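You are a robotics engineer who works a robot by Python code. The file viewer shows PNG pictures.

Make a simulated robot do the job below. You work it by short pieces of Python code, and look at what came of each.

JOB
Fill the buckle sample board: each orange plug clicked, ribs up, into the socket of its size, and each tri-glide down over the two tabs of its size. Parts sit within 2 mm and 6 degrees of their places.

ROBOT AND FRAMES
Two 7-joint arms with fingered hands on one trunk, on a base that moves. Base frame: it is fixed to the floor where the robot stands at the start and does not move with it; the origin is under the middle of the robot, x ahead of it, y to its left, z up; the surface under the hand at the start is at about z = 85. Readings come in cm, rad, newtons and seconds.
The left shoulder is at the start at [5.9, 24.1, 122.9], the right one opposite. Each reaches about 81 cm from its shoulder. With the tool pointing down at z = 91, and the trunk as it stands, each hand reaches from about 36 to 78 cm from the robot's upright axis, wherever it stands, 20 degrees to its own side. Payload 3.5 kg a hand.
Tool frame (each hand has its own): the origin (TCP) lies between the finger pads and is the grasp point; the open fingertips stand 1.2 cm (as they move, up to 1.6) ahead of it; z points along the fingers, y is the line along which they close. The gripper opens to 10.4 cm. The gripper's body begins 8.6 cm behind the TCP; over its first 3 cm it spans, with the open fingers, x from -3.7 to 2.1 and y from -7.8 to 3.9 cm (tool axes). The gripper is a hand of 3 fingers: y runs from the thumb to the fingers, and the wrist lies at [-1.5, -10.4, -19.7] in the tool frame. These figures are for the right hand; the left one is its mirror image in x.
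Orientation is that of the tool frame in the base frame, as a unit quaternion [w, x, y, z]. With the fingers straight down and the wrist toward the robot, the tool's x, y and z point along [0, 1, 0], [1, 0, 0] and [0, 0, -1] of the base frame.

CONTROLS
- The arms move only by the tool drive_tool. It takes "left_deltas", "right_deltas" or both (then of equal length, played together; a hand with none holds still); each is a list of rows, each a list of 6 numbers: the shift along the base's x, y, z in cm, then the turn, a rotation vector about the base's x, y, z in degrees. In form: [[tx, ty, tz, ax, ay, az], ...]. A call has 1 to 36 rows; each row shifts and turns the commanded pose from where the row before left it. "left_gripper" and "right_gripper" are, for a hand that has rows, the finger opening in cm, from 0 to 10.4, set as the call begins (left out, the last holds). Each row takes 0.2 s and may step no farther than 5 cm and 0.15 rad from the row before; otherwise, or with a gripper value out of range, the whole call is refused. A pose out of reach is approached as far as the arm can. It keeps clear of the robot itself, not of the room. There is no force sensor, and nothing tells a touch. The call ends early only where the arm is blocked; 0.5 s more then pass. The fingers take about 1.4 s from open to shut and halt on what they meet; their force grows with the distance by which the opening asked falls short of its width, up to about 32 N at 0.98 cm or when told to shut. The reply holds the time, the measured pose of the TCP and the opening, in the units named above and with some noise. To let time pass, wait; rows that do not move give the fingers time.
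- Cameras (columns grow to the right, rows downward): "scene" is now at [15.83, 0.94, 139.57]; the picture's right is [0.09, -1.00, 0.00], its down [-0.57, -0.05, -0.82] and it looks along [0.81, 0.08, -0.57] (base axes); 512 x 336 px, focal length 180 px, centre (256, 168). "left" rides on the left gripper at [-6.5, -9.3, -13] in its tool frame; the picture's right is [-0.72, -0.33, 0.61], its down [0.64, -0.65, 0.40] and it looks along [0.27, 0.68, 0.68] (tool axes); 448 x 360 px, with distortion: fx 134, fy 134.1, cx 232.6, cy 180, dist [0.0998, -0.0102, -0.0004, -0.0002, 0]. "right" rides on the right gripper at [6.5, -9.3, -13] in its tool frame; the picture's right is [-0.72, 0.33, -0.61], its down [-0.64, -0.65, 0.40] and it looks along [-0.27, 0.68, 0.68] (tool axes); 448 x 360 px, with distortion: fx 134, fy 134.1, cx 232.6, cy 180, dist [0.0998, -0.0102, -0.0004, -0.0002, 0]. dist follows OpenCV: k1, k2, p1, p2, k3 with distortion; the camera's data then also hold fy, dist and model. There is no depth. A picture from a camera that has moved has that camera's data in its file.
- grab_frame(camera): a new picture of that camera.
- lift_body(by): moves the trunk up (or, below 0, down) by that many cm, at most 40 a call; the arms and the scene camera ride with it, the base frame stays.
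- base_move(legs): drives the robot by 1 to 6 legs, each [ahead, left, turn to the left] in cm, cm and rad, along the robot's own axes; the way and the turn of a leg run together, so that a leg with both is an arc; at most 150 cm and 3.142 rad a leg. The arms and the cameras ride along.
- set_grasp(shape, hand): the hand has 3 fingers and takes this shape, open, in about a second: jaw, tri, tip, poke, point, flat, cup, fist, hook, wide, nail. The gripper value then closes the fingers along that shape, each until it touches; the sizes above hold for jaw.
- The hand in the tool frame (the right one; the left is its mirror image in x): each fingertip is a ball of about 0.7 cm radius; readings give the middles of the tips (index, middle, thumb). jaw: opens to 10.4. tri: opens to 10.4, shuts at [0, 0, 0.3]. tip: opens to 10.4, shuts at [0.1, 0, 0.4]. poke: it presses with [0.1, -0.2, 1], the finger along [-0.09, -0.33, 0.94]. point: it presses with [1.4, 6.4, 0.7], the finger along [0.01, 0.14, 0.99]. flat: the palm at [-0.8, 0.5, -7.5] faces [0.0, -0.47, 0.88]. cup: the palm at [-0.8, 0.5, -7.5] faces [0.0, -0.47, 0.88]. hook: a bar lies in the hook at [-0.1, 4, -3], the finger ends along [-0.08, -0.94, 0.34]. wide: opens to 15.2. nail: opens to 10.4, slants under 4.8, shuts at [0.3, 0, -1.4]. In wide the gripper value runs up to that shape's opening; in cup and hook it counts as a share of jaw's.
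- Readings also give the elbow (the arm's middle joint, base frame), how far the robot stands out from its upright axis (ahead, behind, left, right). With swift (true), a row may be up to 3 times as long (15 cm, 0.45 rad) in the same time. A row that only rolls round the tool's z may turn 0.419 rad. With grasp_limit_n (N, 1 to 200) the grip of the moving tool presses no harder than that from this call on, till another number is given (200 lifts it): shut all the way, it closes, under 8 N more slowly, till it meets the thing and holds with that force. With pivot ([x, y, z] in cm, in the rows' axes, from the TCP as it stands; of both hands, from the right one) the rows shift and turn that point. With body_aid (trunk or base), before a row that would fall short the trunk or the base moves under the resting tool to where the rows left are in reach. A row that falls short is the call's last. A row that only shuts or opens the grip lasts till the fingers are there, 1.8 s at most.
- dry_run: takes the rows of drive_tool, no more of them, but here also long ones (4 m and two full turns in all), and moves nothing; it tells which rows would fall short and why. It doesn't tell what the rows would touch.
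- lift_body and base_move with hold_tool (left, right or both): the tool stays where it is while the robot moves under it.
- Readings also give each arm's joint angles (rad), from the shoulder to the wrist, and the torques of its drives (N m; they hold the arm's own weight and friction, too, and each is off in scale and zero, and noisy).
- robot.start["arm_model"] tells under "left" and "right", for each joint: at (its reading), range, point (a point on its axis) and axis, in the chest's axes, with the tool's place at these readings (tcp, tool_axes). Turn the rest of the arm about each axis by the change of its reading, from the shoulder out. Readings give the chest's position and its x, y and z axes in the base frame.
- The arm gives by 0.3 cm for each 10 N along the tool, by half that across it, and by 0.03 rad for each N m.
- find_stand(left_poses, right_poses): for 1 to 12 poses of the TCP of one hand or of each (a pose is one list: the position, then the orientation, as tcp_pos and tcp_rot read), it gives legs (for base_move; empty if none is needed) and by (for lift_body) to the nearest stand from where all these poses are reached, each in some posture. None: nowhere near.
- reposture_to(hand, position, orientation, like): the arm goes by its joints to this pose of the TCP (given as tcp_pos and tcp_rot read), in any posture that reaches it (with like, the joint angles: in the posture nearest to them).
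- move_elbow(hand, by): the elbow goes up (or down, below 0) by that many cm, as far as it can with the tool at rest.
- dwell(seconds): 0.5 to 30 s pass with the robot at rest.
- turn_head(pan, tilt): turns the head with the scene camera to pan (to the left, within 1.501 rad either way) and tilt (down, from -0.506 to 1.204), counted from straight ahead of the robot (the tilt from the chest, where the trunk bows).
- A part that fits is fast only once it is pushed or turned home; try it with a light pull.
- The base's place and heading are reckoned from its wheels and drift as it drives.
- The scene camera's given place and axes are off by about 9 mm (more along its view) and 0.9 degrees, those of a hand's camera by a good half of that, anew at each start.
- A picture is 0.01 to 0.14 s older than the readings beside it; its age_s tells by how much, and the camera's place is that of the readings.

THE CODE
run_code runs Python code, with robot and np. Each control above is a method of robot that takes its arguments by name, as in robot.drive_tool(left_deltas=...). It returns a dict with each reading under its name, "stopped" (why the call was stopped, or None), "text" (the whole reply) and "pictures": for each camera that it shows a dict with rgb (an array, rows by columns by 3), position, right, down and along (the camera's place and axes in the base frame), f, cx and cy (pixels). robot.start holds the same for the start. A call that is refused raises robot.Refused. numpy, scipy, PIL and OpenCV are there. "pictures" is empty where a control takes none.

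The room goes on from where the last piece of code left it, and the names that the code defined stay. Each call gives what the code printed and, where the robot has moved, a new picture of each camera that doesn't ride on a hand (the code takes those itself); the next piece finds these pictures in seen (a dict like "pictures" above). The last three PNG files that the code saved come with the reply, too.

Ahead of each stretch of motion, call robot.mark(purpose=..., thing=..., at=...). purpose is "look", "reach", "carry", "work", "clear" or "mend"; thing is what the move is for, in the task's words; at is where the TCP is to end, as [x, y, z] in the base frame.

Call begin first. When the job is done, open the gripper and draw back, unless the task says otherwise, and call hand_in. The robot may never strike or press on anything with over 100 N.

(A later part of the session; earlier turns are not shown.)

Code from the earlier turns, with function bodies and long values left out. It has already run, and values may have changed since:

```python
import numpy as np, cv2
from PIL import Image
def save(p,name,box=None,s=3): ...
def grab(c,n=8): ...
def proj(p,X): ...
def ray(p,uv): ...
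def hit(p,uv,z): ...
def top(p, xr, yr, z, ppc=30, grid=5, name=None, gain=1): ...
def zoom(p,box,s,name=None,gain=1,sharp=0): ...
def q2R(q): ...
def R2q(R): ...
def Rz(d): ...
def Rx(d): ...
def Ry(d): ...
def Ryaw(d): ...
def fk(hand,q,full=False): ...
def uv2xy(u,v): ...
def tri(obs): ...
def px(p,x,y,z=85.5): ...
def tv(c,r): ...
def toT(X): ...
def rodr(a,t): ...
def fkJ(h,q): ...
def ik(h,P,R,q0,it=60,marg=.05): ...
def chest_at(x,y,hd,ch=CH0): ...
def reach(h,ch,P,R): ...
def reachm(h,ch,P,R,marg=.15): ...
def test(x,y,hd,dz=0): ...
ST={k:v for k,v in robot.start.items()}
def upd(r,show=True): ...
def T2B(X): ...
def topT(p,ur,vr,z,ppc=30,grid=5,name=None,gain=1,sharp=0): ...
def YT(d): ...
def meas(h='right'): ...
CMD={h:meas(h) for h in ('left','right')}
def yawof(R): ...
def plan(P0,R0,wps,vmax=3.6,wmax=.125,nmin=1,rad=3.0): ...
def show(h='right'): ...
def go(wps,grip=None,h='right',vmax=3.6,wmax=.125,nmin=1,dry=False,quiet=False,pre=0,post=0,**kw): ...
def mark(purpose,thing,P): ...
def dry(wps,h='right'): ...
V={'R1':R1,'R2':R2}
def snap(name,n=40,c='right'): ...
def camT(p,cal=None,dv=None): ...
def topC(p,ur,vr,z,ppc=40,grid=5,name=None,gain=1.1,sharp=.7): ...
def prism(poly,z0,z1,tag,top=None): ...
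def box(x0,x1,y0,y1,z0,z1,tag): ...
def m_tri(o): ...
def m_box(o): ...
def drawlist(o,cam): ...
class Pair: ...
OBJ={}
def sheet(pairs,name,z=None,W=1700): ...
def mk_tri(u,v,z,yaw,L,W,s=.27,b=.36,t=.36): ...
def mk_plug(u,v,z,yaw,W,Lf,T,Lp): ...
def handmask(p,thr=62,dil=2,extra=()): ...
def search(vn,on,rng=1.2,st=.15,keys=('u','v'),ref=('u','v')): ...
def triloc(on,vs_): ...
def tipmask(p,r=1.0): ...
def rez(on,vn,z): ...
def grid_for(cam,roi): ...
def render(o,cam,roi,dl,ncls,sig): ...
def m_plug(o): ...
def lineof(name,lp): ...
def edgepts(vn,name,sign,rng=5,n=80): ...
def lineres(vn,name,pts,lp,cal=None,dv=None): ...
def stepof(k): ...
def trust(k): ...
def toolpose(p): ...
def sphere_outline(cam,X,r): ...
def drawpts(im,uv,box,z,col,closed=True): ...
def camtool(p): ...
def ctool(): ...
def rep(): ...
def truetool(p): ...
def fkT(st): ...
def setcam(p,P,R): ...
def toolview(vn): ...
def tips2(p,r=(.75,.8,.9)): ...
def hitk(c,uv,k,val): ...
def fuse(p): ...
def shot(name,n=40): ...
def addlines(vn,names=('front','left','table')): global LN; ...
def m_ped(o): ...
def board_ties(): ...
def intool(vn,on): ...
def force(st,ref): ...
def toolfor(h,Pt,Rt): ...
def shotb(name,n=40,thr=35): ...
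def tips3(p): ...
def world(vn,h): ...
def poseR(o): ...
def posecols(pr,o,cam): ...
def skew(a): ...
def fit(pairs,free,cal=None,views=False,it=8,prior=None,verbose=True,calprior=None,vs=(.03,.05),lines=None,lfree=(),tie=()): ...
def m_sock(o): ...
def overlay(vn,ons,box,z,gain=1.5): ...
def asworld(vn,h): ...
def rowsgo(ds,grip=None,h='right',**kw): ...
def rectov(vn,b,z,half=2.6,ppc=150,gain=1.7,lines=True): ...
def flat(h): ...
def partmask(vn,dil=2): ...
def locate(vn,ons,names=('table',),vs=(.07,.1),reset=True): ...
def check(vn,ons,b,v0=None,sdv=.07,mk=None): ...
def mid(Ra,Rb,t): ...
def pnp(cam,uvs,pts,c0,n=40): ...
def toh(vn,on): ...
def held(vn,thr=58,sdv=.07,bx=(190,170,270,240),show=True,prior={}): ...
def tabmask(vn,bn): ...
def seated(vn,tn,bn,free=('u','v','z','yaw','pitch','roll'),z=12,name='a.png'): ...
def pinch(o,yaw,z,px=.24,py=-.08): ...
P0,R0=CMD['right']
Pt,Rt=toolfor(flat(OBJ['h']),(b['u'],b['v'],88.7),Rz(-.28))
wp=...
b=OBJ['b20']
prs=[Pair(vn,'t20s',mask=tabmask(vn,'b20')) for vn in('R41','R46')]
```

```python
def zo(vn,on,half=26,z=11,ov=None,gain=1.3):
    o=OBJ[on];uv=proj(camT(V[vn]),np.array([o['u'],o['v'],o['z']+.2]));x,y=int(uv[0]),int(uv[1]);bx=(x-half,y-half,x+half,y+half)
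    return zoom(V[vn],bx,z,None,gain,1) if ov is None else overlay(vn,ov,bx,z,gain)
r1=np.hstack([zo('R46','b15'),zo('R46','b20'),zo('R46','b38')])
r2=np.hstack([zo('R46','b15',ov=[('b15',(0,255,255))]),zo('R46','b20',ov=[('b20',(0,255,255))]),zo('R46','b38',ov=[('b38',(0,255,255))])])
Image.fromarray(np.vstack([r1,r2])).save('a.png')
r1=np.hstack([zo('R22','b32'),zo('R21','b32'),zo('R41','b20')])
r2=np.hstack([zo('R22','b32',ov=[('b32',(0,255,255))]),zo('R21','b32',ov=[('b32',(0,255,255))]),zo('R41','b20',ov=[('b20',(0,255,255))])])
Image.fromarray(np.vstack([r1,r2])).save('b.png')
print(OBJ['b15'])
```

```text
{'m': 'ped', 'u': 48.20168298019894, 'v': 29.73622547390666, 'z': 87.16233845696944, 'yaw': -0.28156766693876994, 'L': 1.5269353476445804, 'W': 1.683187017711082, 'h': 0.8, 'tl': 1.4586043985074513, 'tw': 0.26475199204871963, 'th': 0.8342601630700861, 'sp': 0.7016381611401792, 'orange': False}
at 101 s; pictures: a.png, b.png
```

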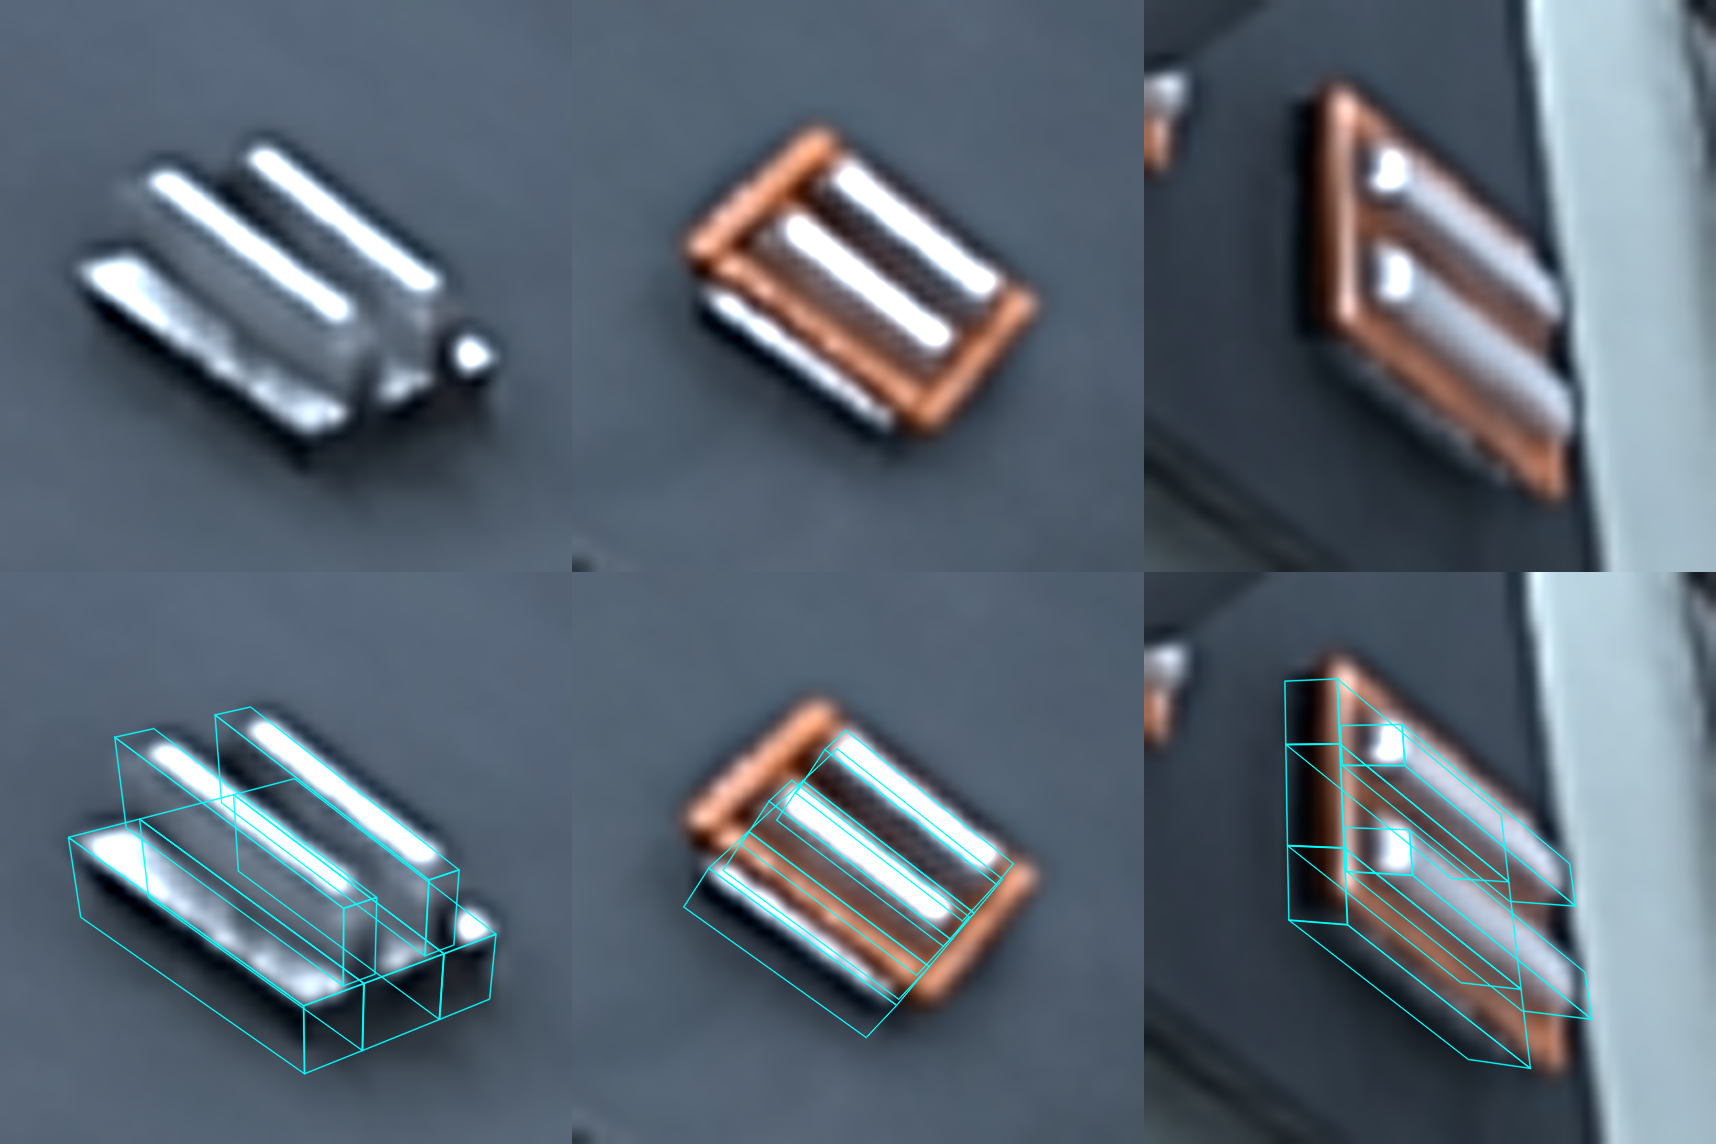

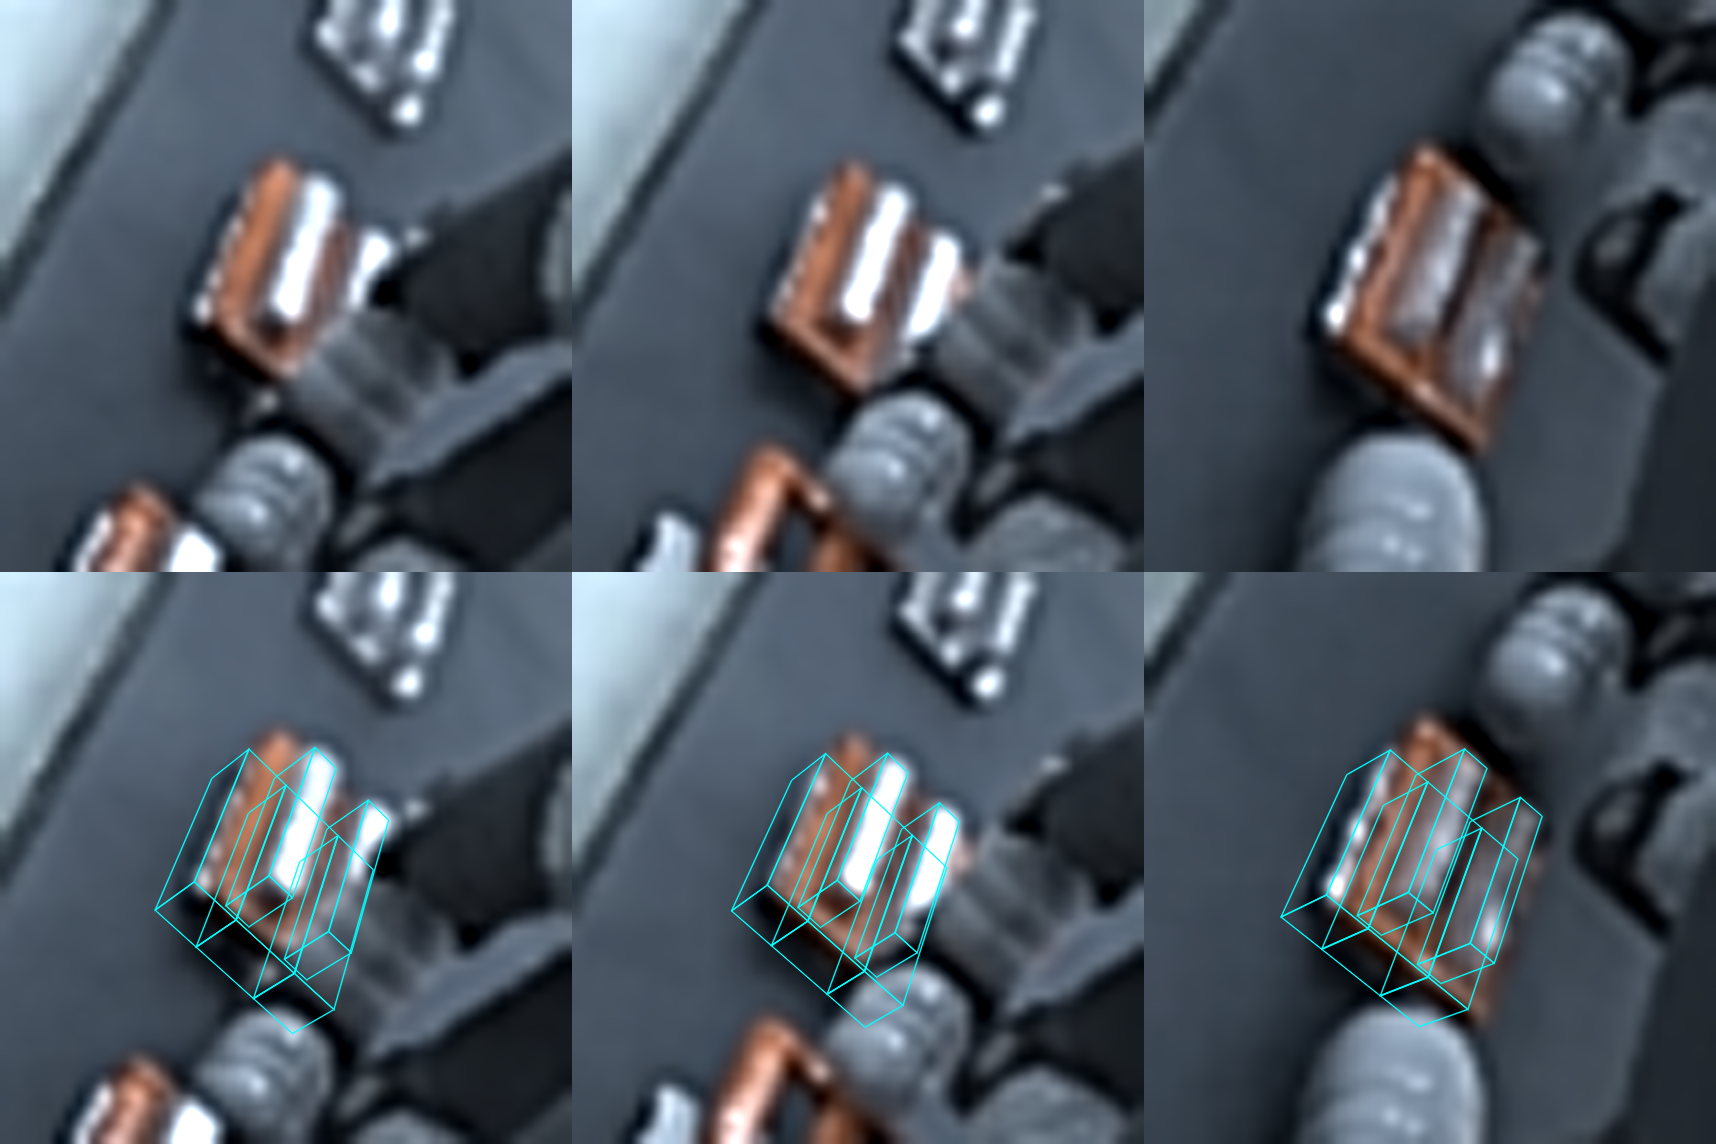

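```python
rowsgo([[0,-.13,-.15],[0,0,-.35],[0,0,-.35],[0,0,-.25]])
print(ST['right_fingertips'],force(ST,V['R46']['st']))
X,Rw,e=check('R47',['b25','b15','s20','s15','s25'],'b25')
```

```text
t 102.2 stop None P [48.29 14.41 86.55] yaw -1.3 err [-0.03  0.05 -0.06] [-0.  -0.2  0. ] open 1.89
[[0.34, 1.48, -1.41], [-0.92, -0.33, -5.34], [0.27, -1.93, -1.54]] [-0.   0.1  0.5]
lines [0.11]
R47 [-0.2  -0.02  0.06  0.13  0.02 -0.01]; cost 170.1 rms [('R47', 'b25', 5.1), ('R47', 'b15', 6.5), ('R47', 's20', 4.5), ('R47', 's15', 4.7), ('R47', 's25', 4.3)]
tool [48.38 14.49 86.5 ] minus cmd [ 0.06  0.12 -0.11]
h u=-0.38(0.05) v=-0.23(0.07) z=0.96(0.09) yaw=91.41(1.39) pitch=2.20(1.97) roll=1.50(1.83)
cost 27.3 rms [('R47h', 'h', 4.1)]
part [48.15 14.87 87.46] [0.3 2.  1.5] minus target [0.04 0.15 0.28]
at 102 s; pictures: scene, a.png
```

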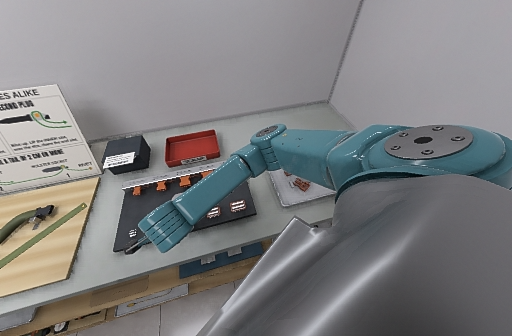

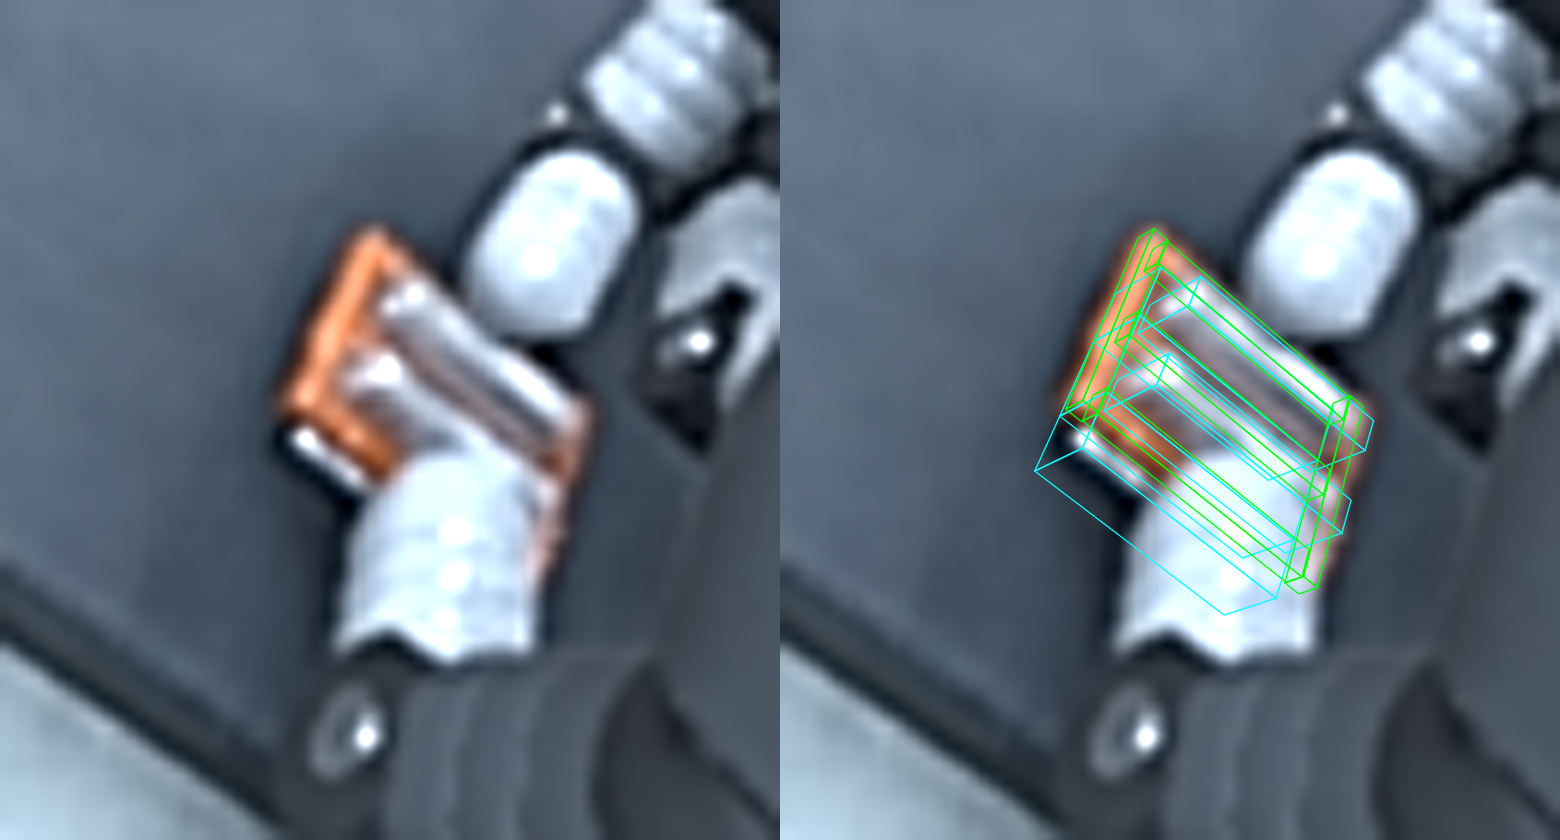

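```python
mark('clear','25 mm tri-glide',(48.3,14.4,88.6))
rowsgo([[0,0,0]],grip=3.4,grasp_limit_n=200)
p=shotb('R48');locate('R48',['b15','s20','s15','s25'])
b=OBJ['b25'];OBJ['t25s']=dict(OBJ['t25'],u=b['u'],v=b['v'],z=87.35,yaw=-.3,pitch=0,roll=0)
seated('R48','t25s','b25')
```

```text
t 103.4 stop None P [48.3  14.41 86.55] yaw -1.3 err [-0.02  0.05 -0.06] [-0.  -0.2  0. ] open 3.36
lines [0.12]
R48 [-0.19 -0.02  0.05  0.13  0.02 -0.02]; cost 159.3 rms [('R48', 'b15', 6.5), ('R48', 's20', 4.5), ('R48', 's15', 4.6), ('R48', 's25', 4.4)]
tool [48.38 14.48 86.51] minus cmd [ 0.06  0.12 -0.1 ]
t25s u=48.16(0.10) v=14.85(0.07) z=87.35(0.14) yaw=-0.27(2.05) pitch=2.50(2.66) roll=3.26(3.56)
cost 10.8 rms [('R48', 't25s', 3.3)]
[0.05 0.12 0.18]
at 103 s; pictures: scene, a.png
```

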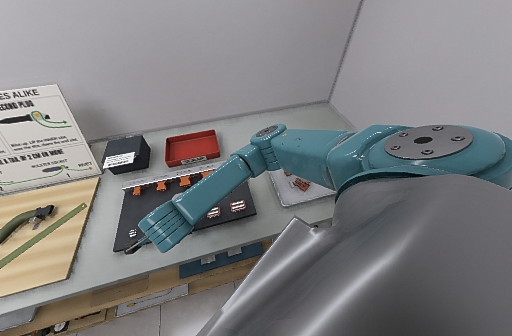

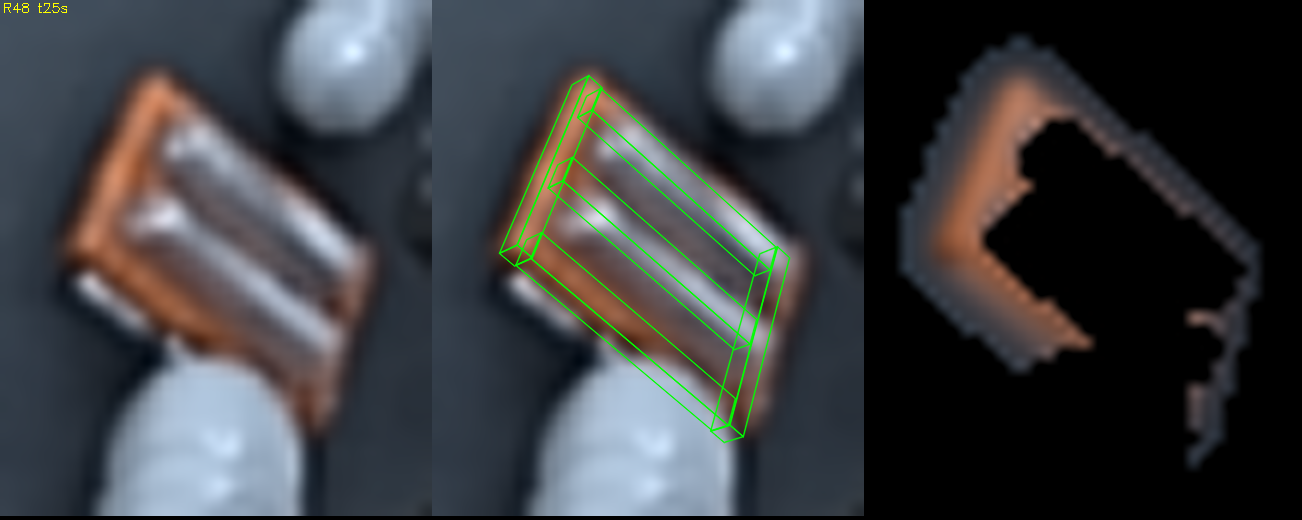

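```python
print(OBJ['t15'])
P,R=pinch(OBJ['t15'],OBJ['t15']['yaw'],86.2,px=.28,py=-.12);print(P)
P0,R0=CMD['right']
go([(P0+[0,0,2.2],R0)],vmax=1.5,quiet=True)
mark('reach','15 mm tri-glide',(P[0],P[1],84.7))
go([((49.5,11,90.3),R0),((53.5,2,90.8),YT(2)),((59,-10,90.5),YT(6)),((65,-20.5,88.8),YT(11)),(P,R)],grip=2.8,vmax=4.2)
p=shotb('R49',thr=58)
Image.fromarray(np.clip(V['R49']['rgb'],0,255).astype(np.uint8)).resize((1344,1080),Image.BICUBIC).save('b.png')
bx=(190,170,270,240)
Image.fromarray(np.hstack([zoom(V['R49'],bx,11,None,1.3,1),overlay('R49',[('t15',(0,255,0))],bx,11,1.3)])).save('a.png')
```

```text
{'m': 'tri', 'u': 66.18391449486087, 'v': -22.596242409071507, 'z': 85.66941535497858, 'yaw': 11.524765093459159, 'pitch': 0, 'roll': 0, 'L': 2.0959696501907628, 'W': 1.507932326229896, 's': 0.25738309587106, 'b': 0.19576309937461053, 'c': 0.3166447502177844, 't': 0.2608599012177532, 'tb': 0.15818732656654091}
[ 66.35743672 -22.8466222   86.2       ]
t 107.2 stop None P [ 66.29 -22.81  86.21] yaw 11.4 err [-0.07  0.03  0.01] [-0.  -0.2 -0.1] open 2.79
at 107 s; pictures: scene, b.png, a.png
```

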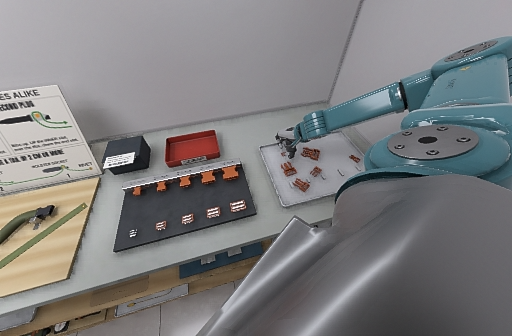

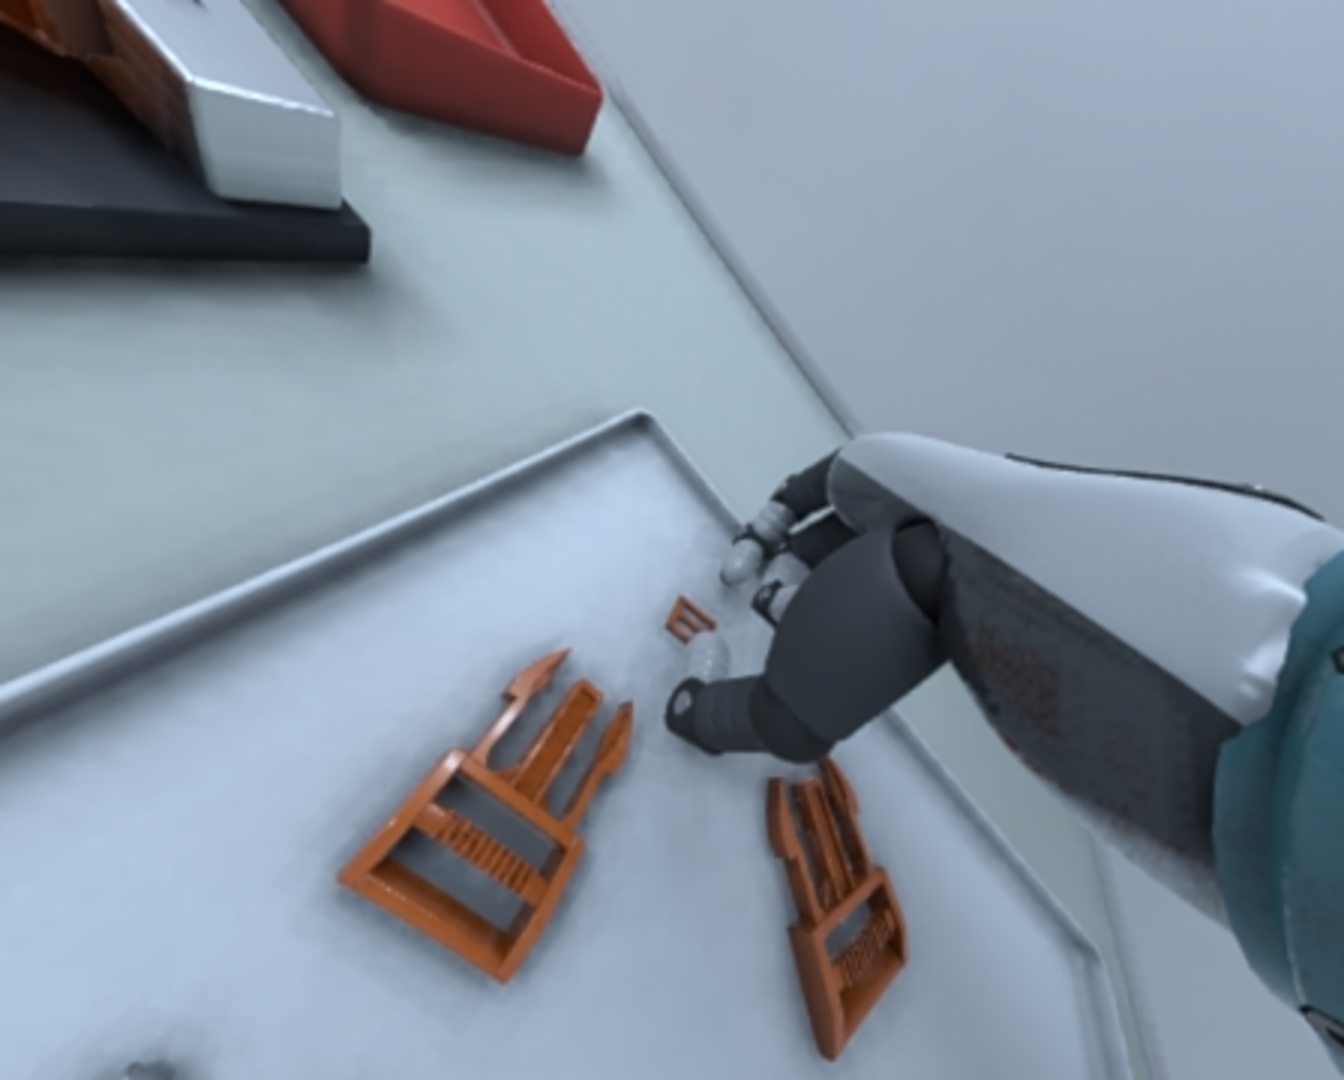

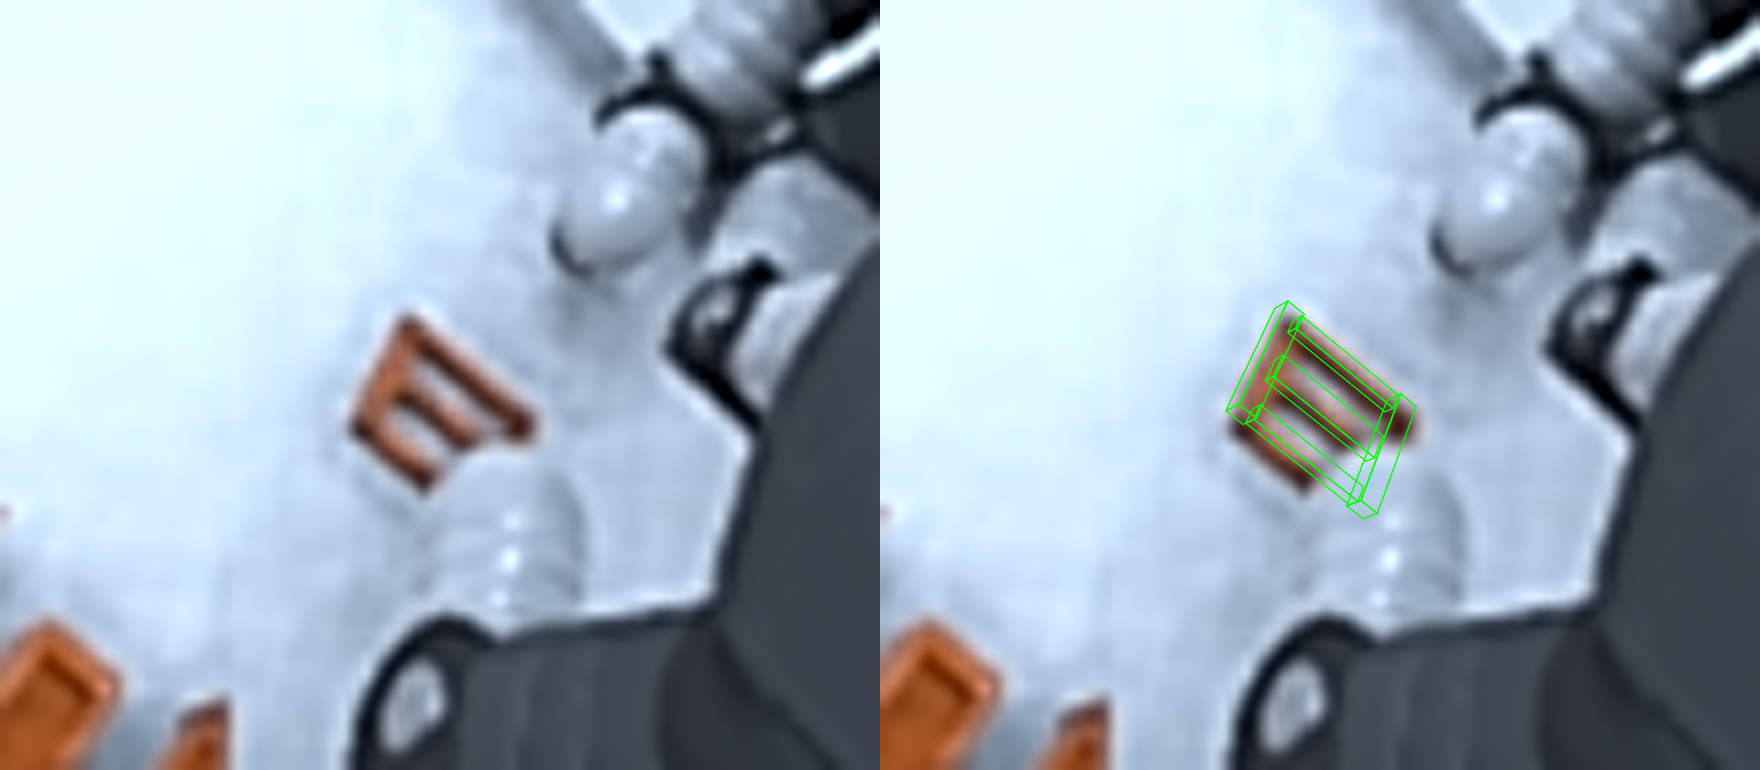

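```python
prs=locate('R49',['p32','p38'],names=())
sheet(prs,'b.png',z=5)
OBJ['t15'].update(L=2.04,W=1.6,s=.2,b=.21,c=.25,t=.24,tb=.2,z=85.58,u=66.0)
fit([Pair('R49','t15')],{'t15':['u','v']},it=5)
pr=Pair('R49','t15');fit([pr],{'t15':['u','v','yaw','L','W']},it=8,prior={('t15','L'):(2.04,.04),('t15','W'):(1.6,.04)})
sheet([pr],'a.png')
print(intool('R49','t15'),ST['right_fingertips'])
```

```text
R49 [-0.08 -0.05 -0.08 -0.11  0.07  0.17]; cost 959.4 rms [('R49', 'p32', 6.3), ('R49', 'p38', 3.9)]
tool [ 66.29 -22.8   86.2 ] minus cmd [-0.06  0.05 -0.  ]
t15 u=66.06(0.07) v=-22.72(0.05)
cost 11.0 rms [('R49', 't15', 3.3)]
t15 u=66.05(0.07) v=-22.71(0.06) yaw=10.43(2.92) L=2.04(0.04) W=1.60(0.04)
cost 11.0 rms [('R49', 't15', 3.4)]
[ 0.13077916 -0.22196201  0.61627   ] [[0.24, 2.05, -1.39], [-0.88, -0.39, -4.73], [0.21, -2.19, -1.52]]
at 107 s; pictures: b.png, a.png
```

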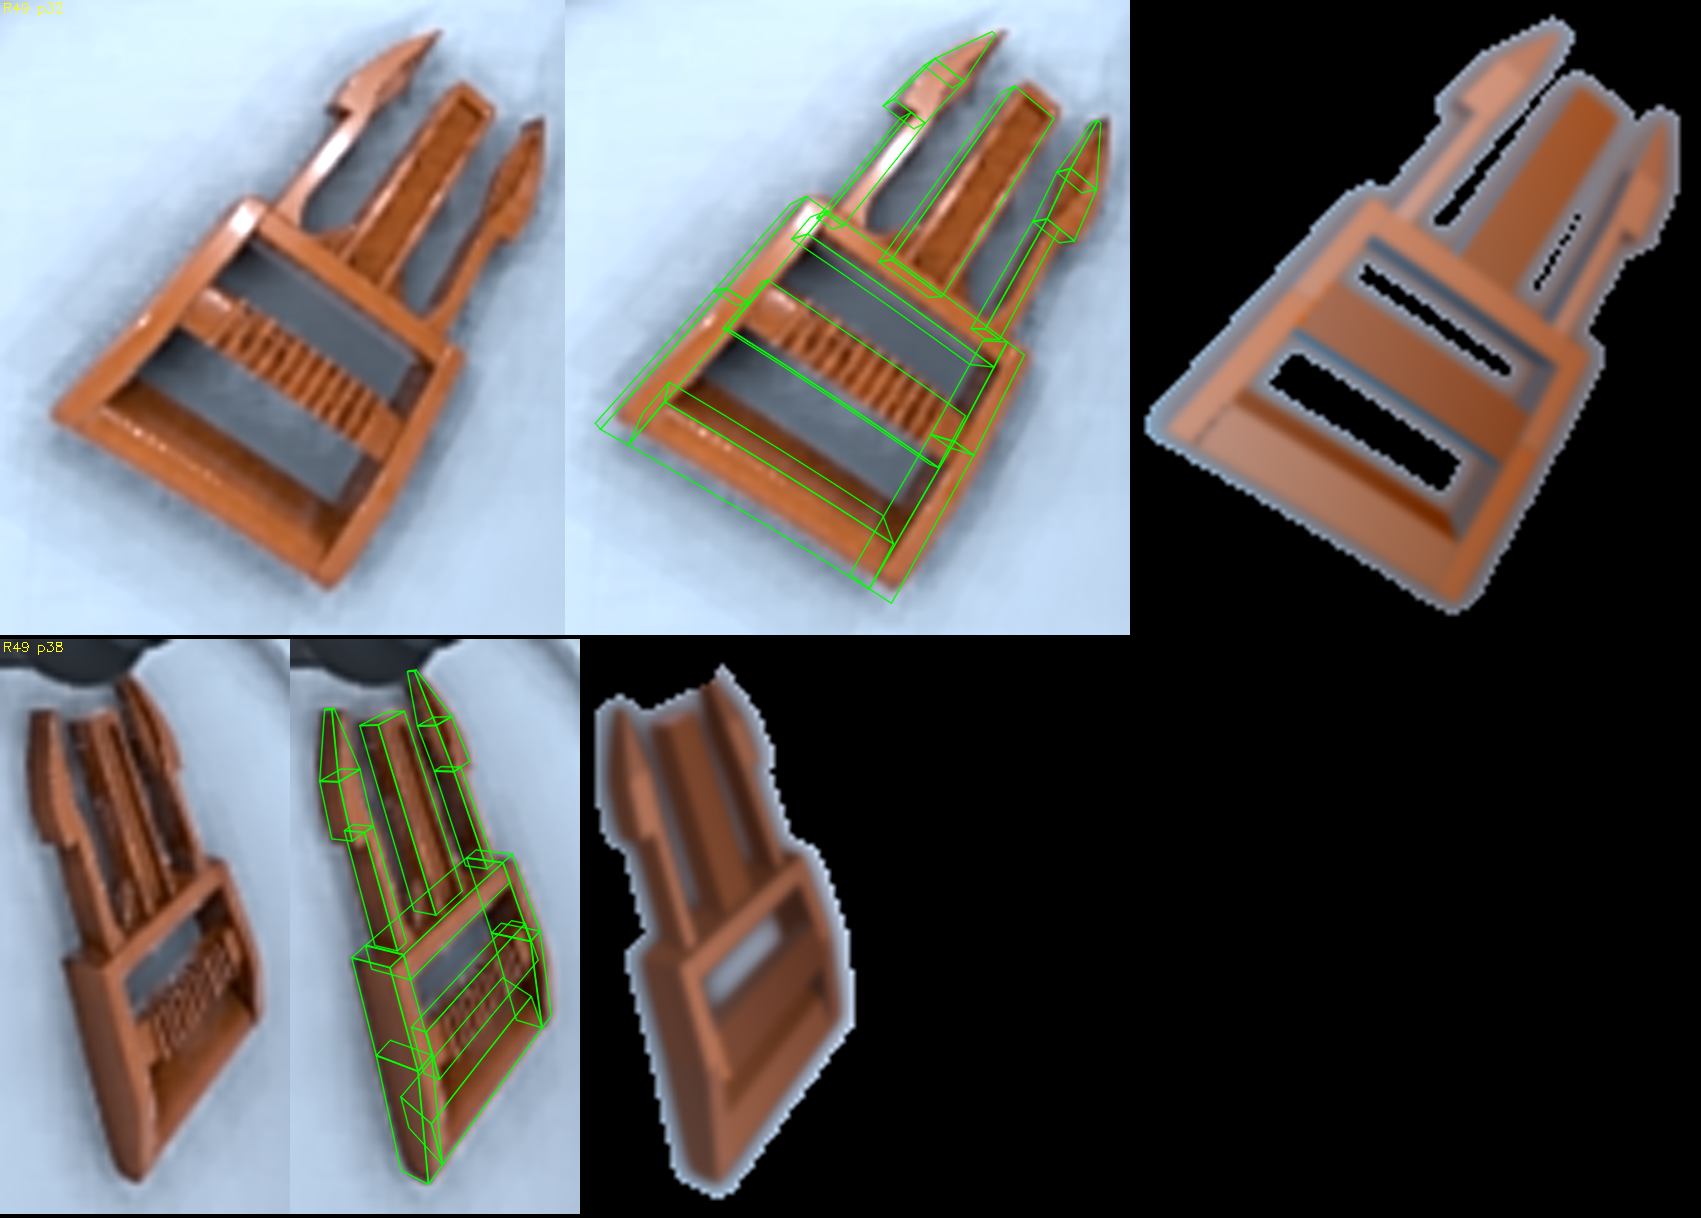

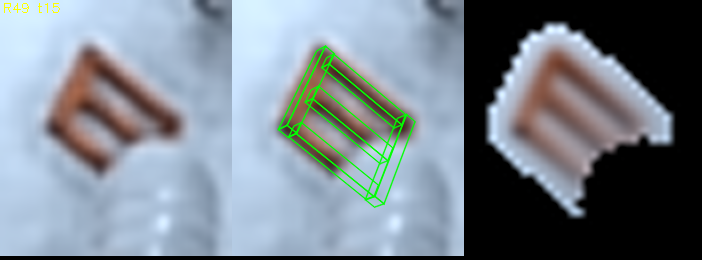

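```python
rowsgo([[-.04,-.09,-.45],[-.03,-.07,-.6],[0,0,-.4],[0,0,-.22]])
print(force(ST,V['R49']['st']),ST['right_fingertips'])
p=shotb('R50',thr=58);locate('R50',['p32','p38'],names=())
OBJ['tmp']=dict(OBJ['t15']);pr=Pair('R50','tmp');fit([pr],{'tmp':['u','v','yaw']},it=8)
print(intool('R50','tmp'));sheet([pr],'a.png')
```

```text
t 108.2 stop None P [ 66.46 -22.98  84.69] yaw 11.5 err [0.18 0.03 0.16] [-0.1 -0.1 -0. ] open 2.8
[-1.1 -0.5  5. ] [[0.24, 2.05, -1.39], [-0.88, -0.39, -4.73], [0.21, -2.19, -1.52]]
R50 [-0.09  0.04  0.12 -0.3   0.33  0.19]; cost 1413.5 rms [('R50', 'p32', 7.0), ('R50', 'p38', 4.0)]
tool [ 66.47 -23.16  84.56] minus cmd [ 0.18 -0.16  0.03]
tmp u=66.05(0.05) v=-22.86(0.04) yaw=10.78(2.19)
cost 7.4 rms [('R50', 'tmp', 2.5)]
[ 0.37370427 -0.35094796 -1.02294785]
at 108 s; pictures: scene, a.png
```

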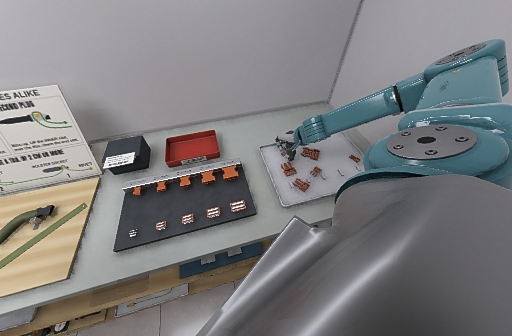

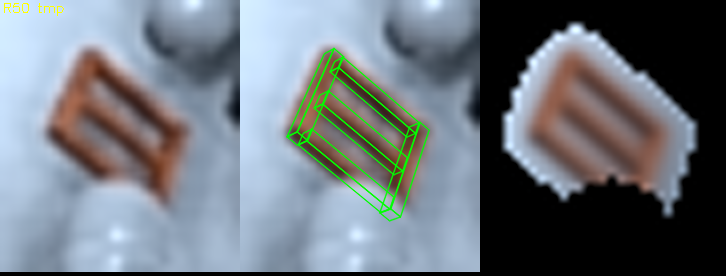

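```python
rowsgo([[0,0,0]],grip=0,grasp_limit_n=4)
print(ST['right_fingertips'])
OBJ['h']=toh('R50','tmp');OBJ['h'].update(z=.92,v=-.14,u=-.3)
held('R51')
```

```text
t 108.9 stop None P [ 66.49 -22.95  84.68] yaw 11.5 err [0.21 0.05 0.15] [ 0.1 -0.2 -0. ] open 1.84
[[0.32, 1.45, -1.46], [-0.88, -0.39, -4.73], [0.25, -1.72, -1.5]]
h u=-0.29(0.07) v=-0.13(0.07) z=0.91(0.12) yaw=90.22(3.06) pitch=-0.45(4.82) roll=-1.76(4.52)
cost 10.9 rms [('R51h', 'h', 3.4)]
at 109 s; pictures: scene, a.png
```

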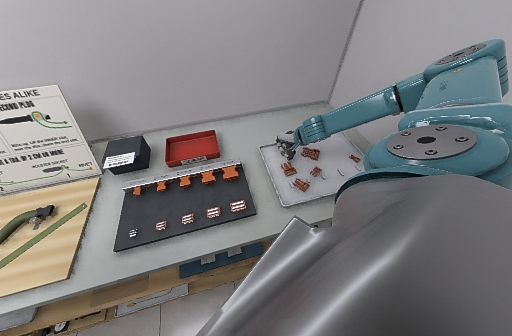

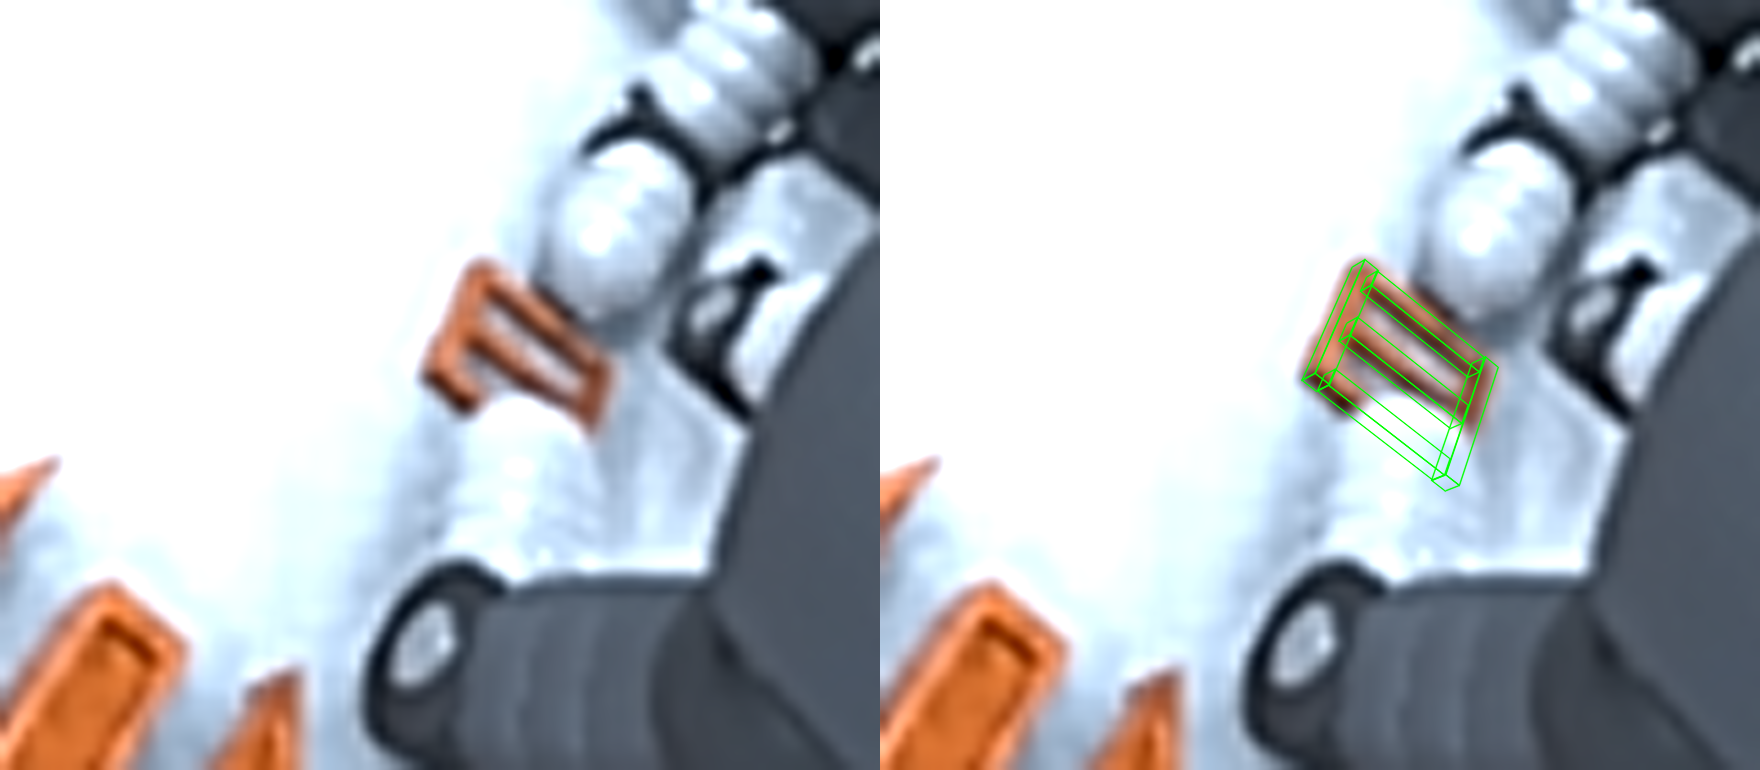

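```python
rowsgo([[0,0,0]],grip=0,grasp_limit_n=5.5)
print(ST['right_fingertips'],force(ST,V['R49']['st']))
held('R52')
```

```text
t 109.6 stop None P [ 66.44 -22.93  84.66] yaw 11.5 err [0.15 0.08 0.13] [ 0.1 -0.1 -0. ] open 1.35
[[0.39, 1.29, -1.39], [-0.87, -0.38, -5.03], [0.24, -1.48, -1.54]] [-0.   0.6  2.7]
h u=-0.29(0.07) v=-0.09(0.07) z=0.92(0.14) yaw=89.66(3.46) pitch=-0.83(5.45) roll=0.10(4.78)
cost 7.2 rms [('R52h', 'h', 3.0)]
at 110 s; pictures: scene, a.png
```

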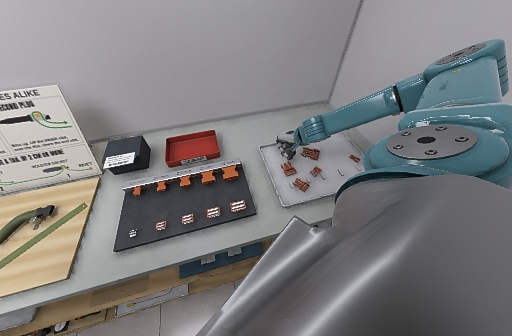

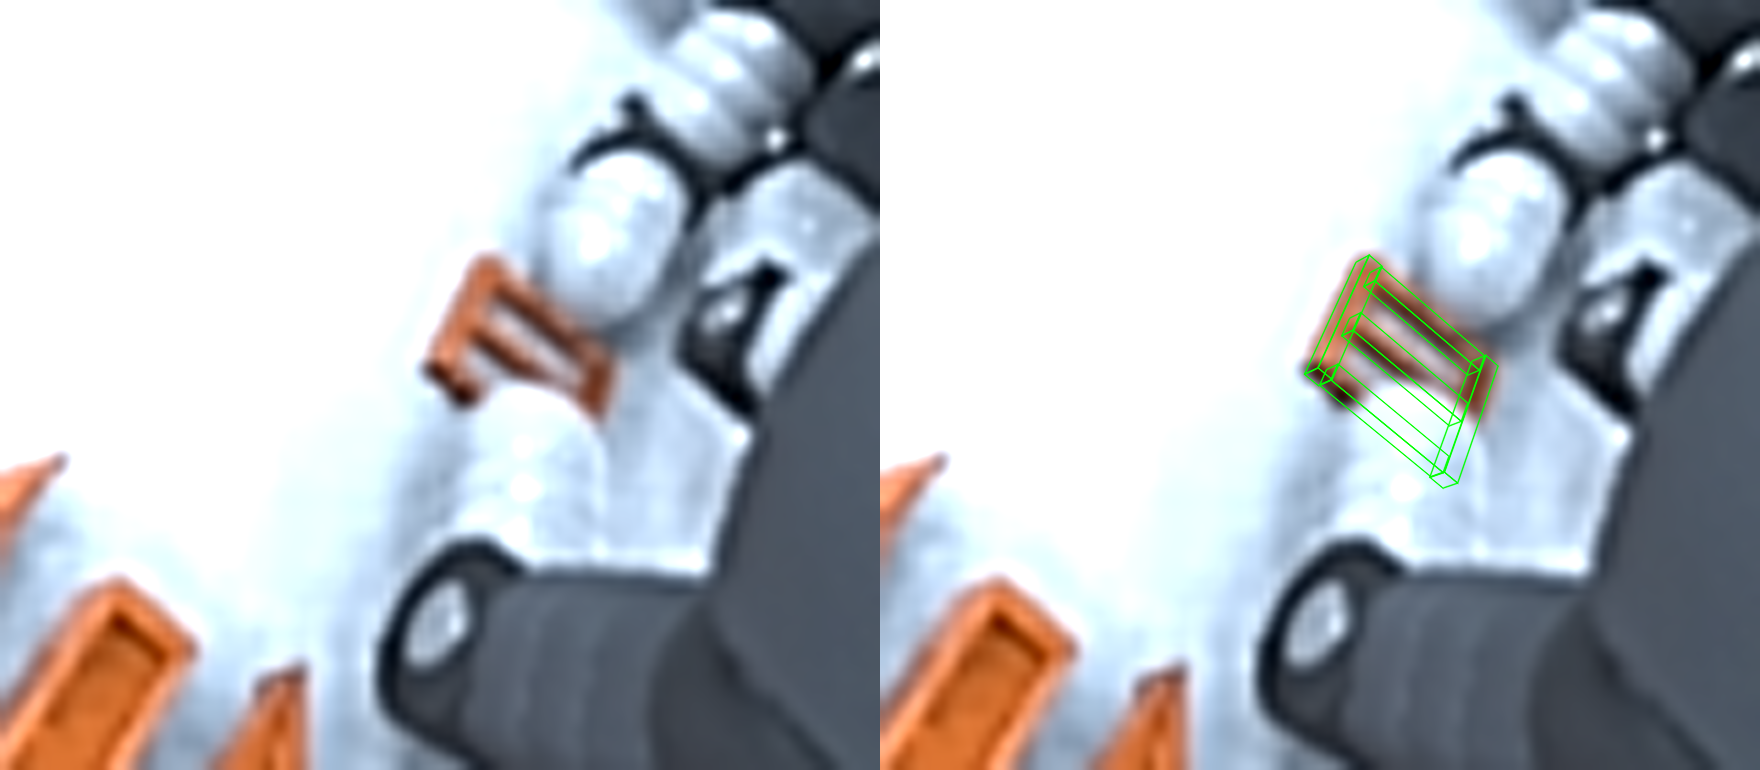

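```python
b=OBJ['b15'];Pt,Rt=toolfor(flat(OBJ['h']),(b['u'],b['v'],88.7),Rz(-.28));print(Pt,yawof(Rt))
mark('carry','15 mm tri-glide',Pt-[0,0,1.3])
rowsgo([[0,0,.5],[0,0,.8],[-.2,.2,.8],[-.3,.3,.6]],grasp_limit_n=2.5)
print(ST['right_fingertips'])
held('R53')
```

```text
[48.29469405 29.44426156 87.77752894] 0.05883355180077922
t 110.9 stop None P [ 65.81 -22.44  87.15] yaw 11.5 err [ 0.02  0.07 -0.08] [-0.1 -0.1 -0. ] open 1.24
[[0.33, 1.12, -1.44], [-0.72, -0.38, -5.34], [0.27, -1.6, -1.43]]
h u=-0.34(0.06) v=-0.24(0.07) z=0.89(0.13) yaw=89.91(3.19) pitch=1.76(5.10) roll=-3.01(4.62)
cost 8.2 rms [('R53h', 'h', 3.1)]
at 111 s; pictures: scene, a.png
```

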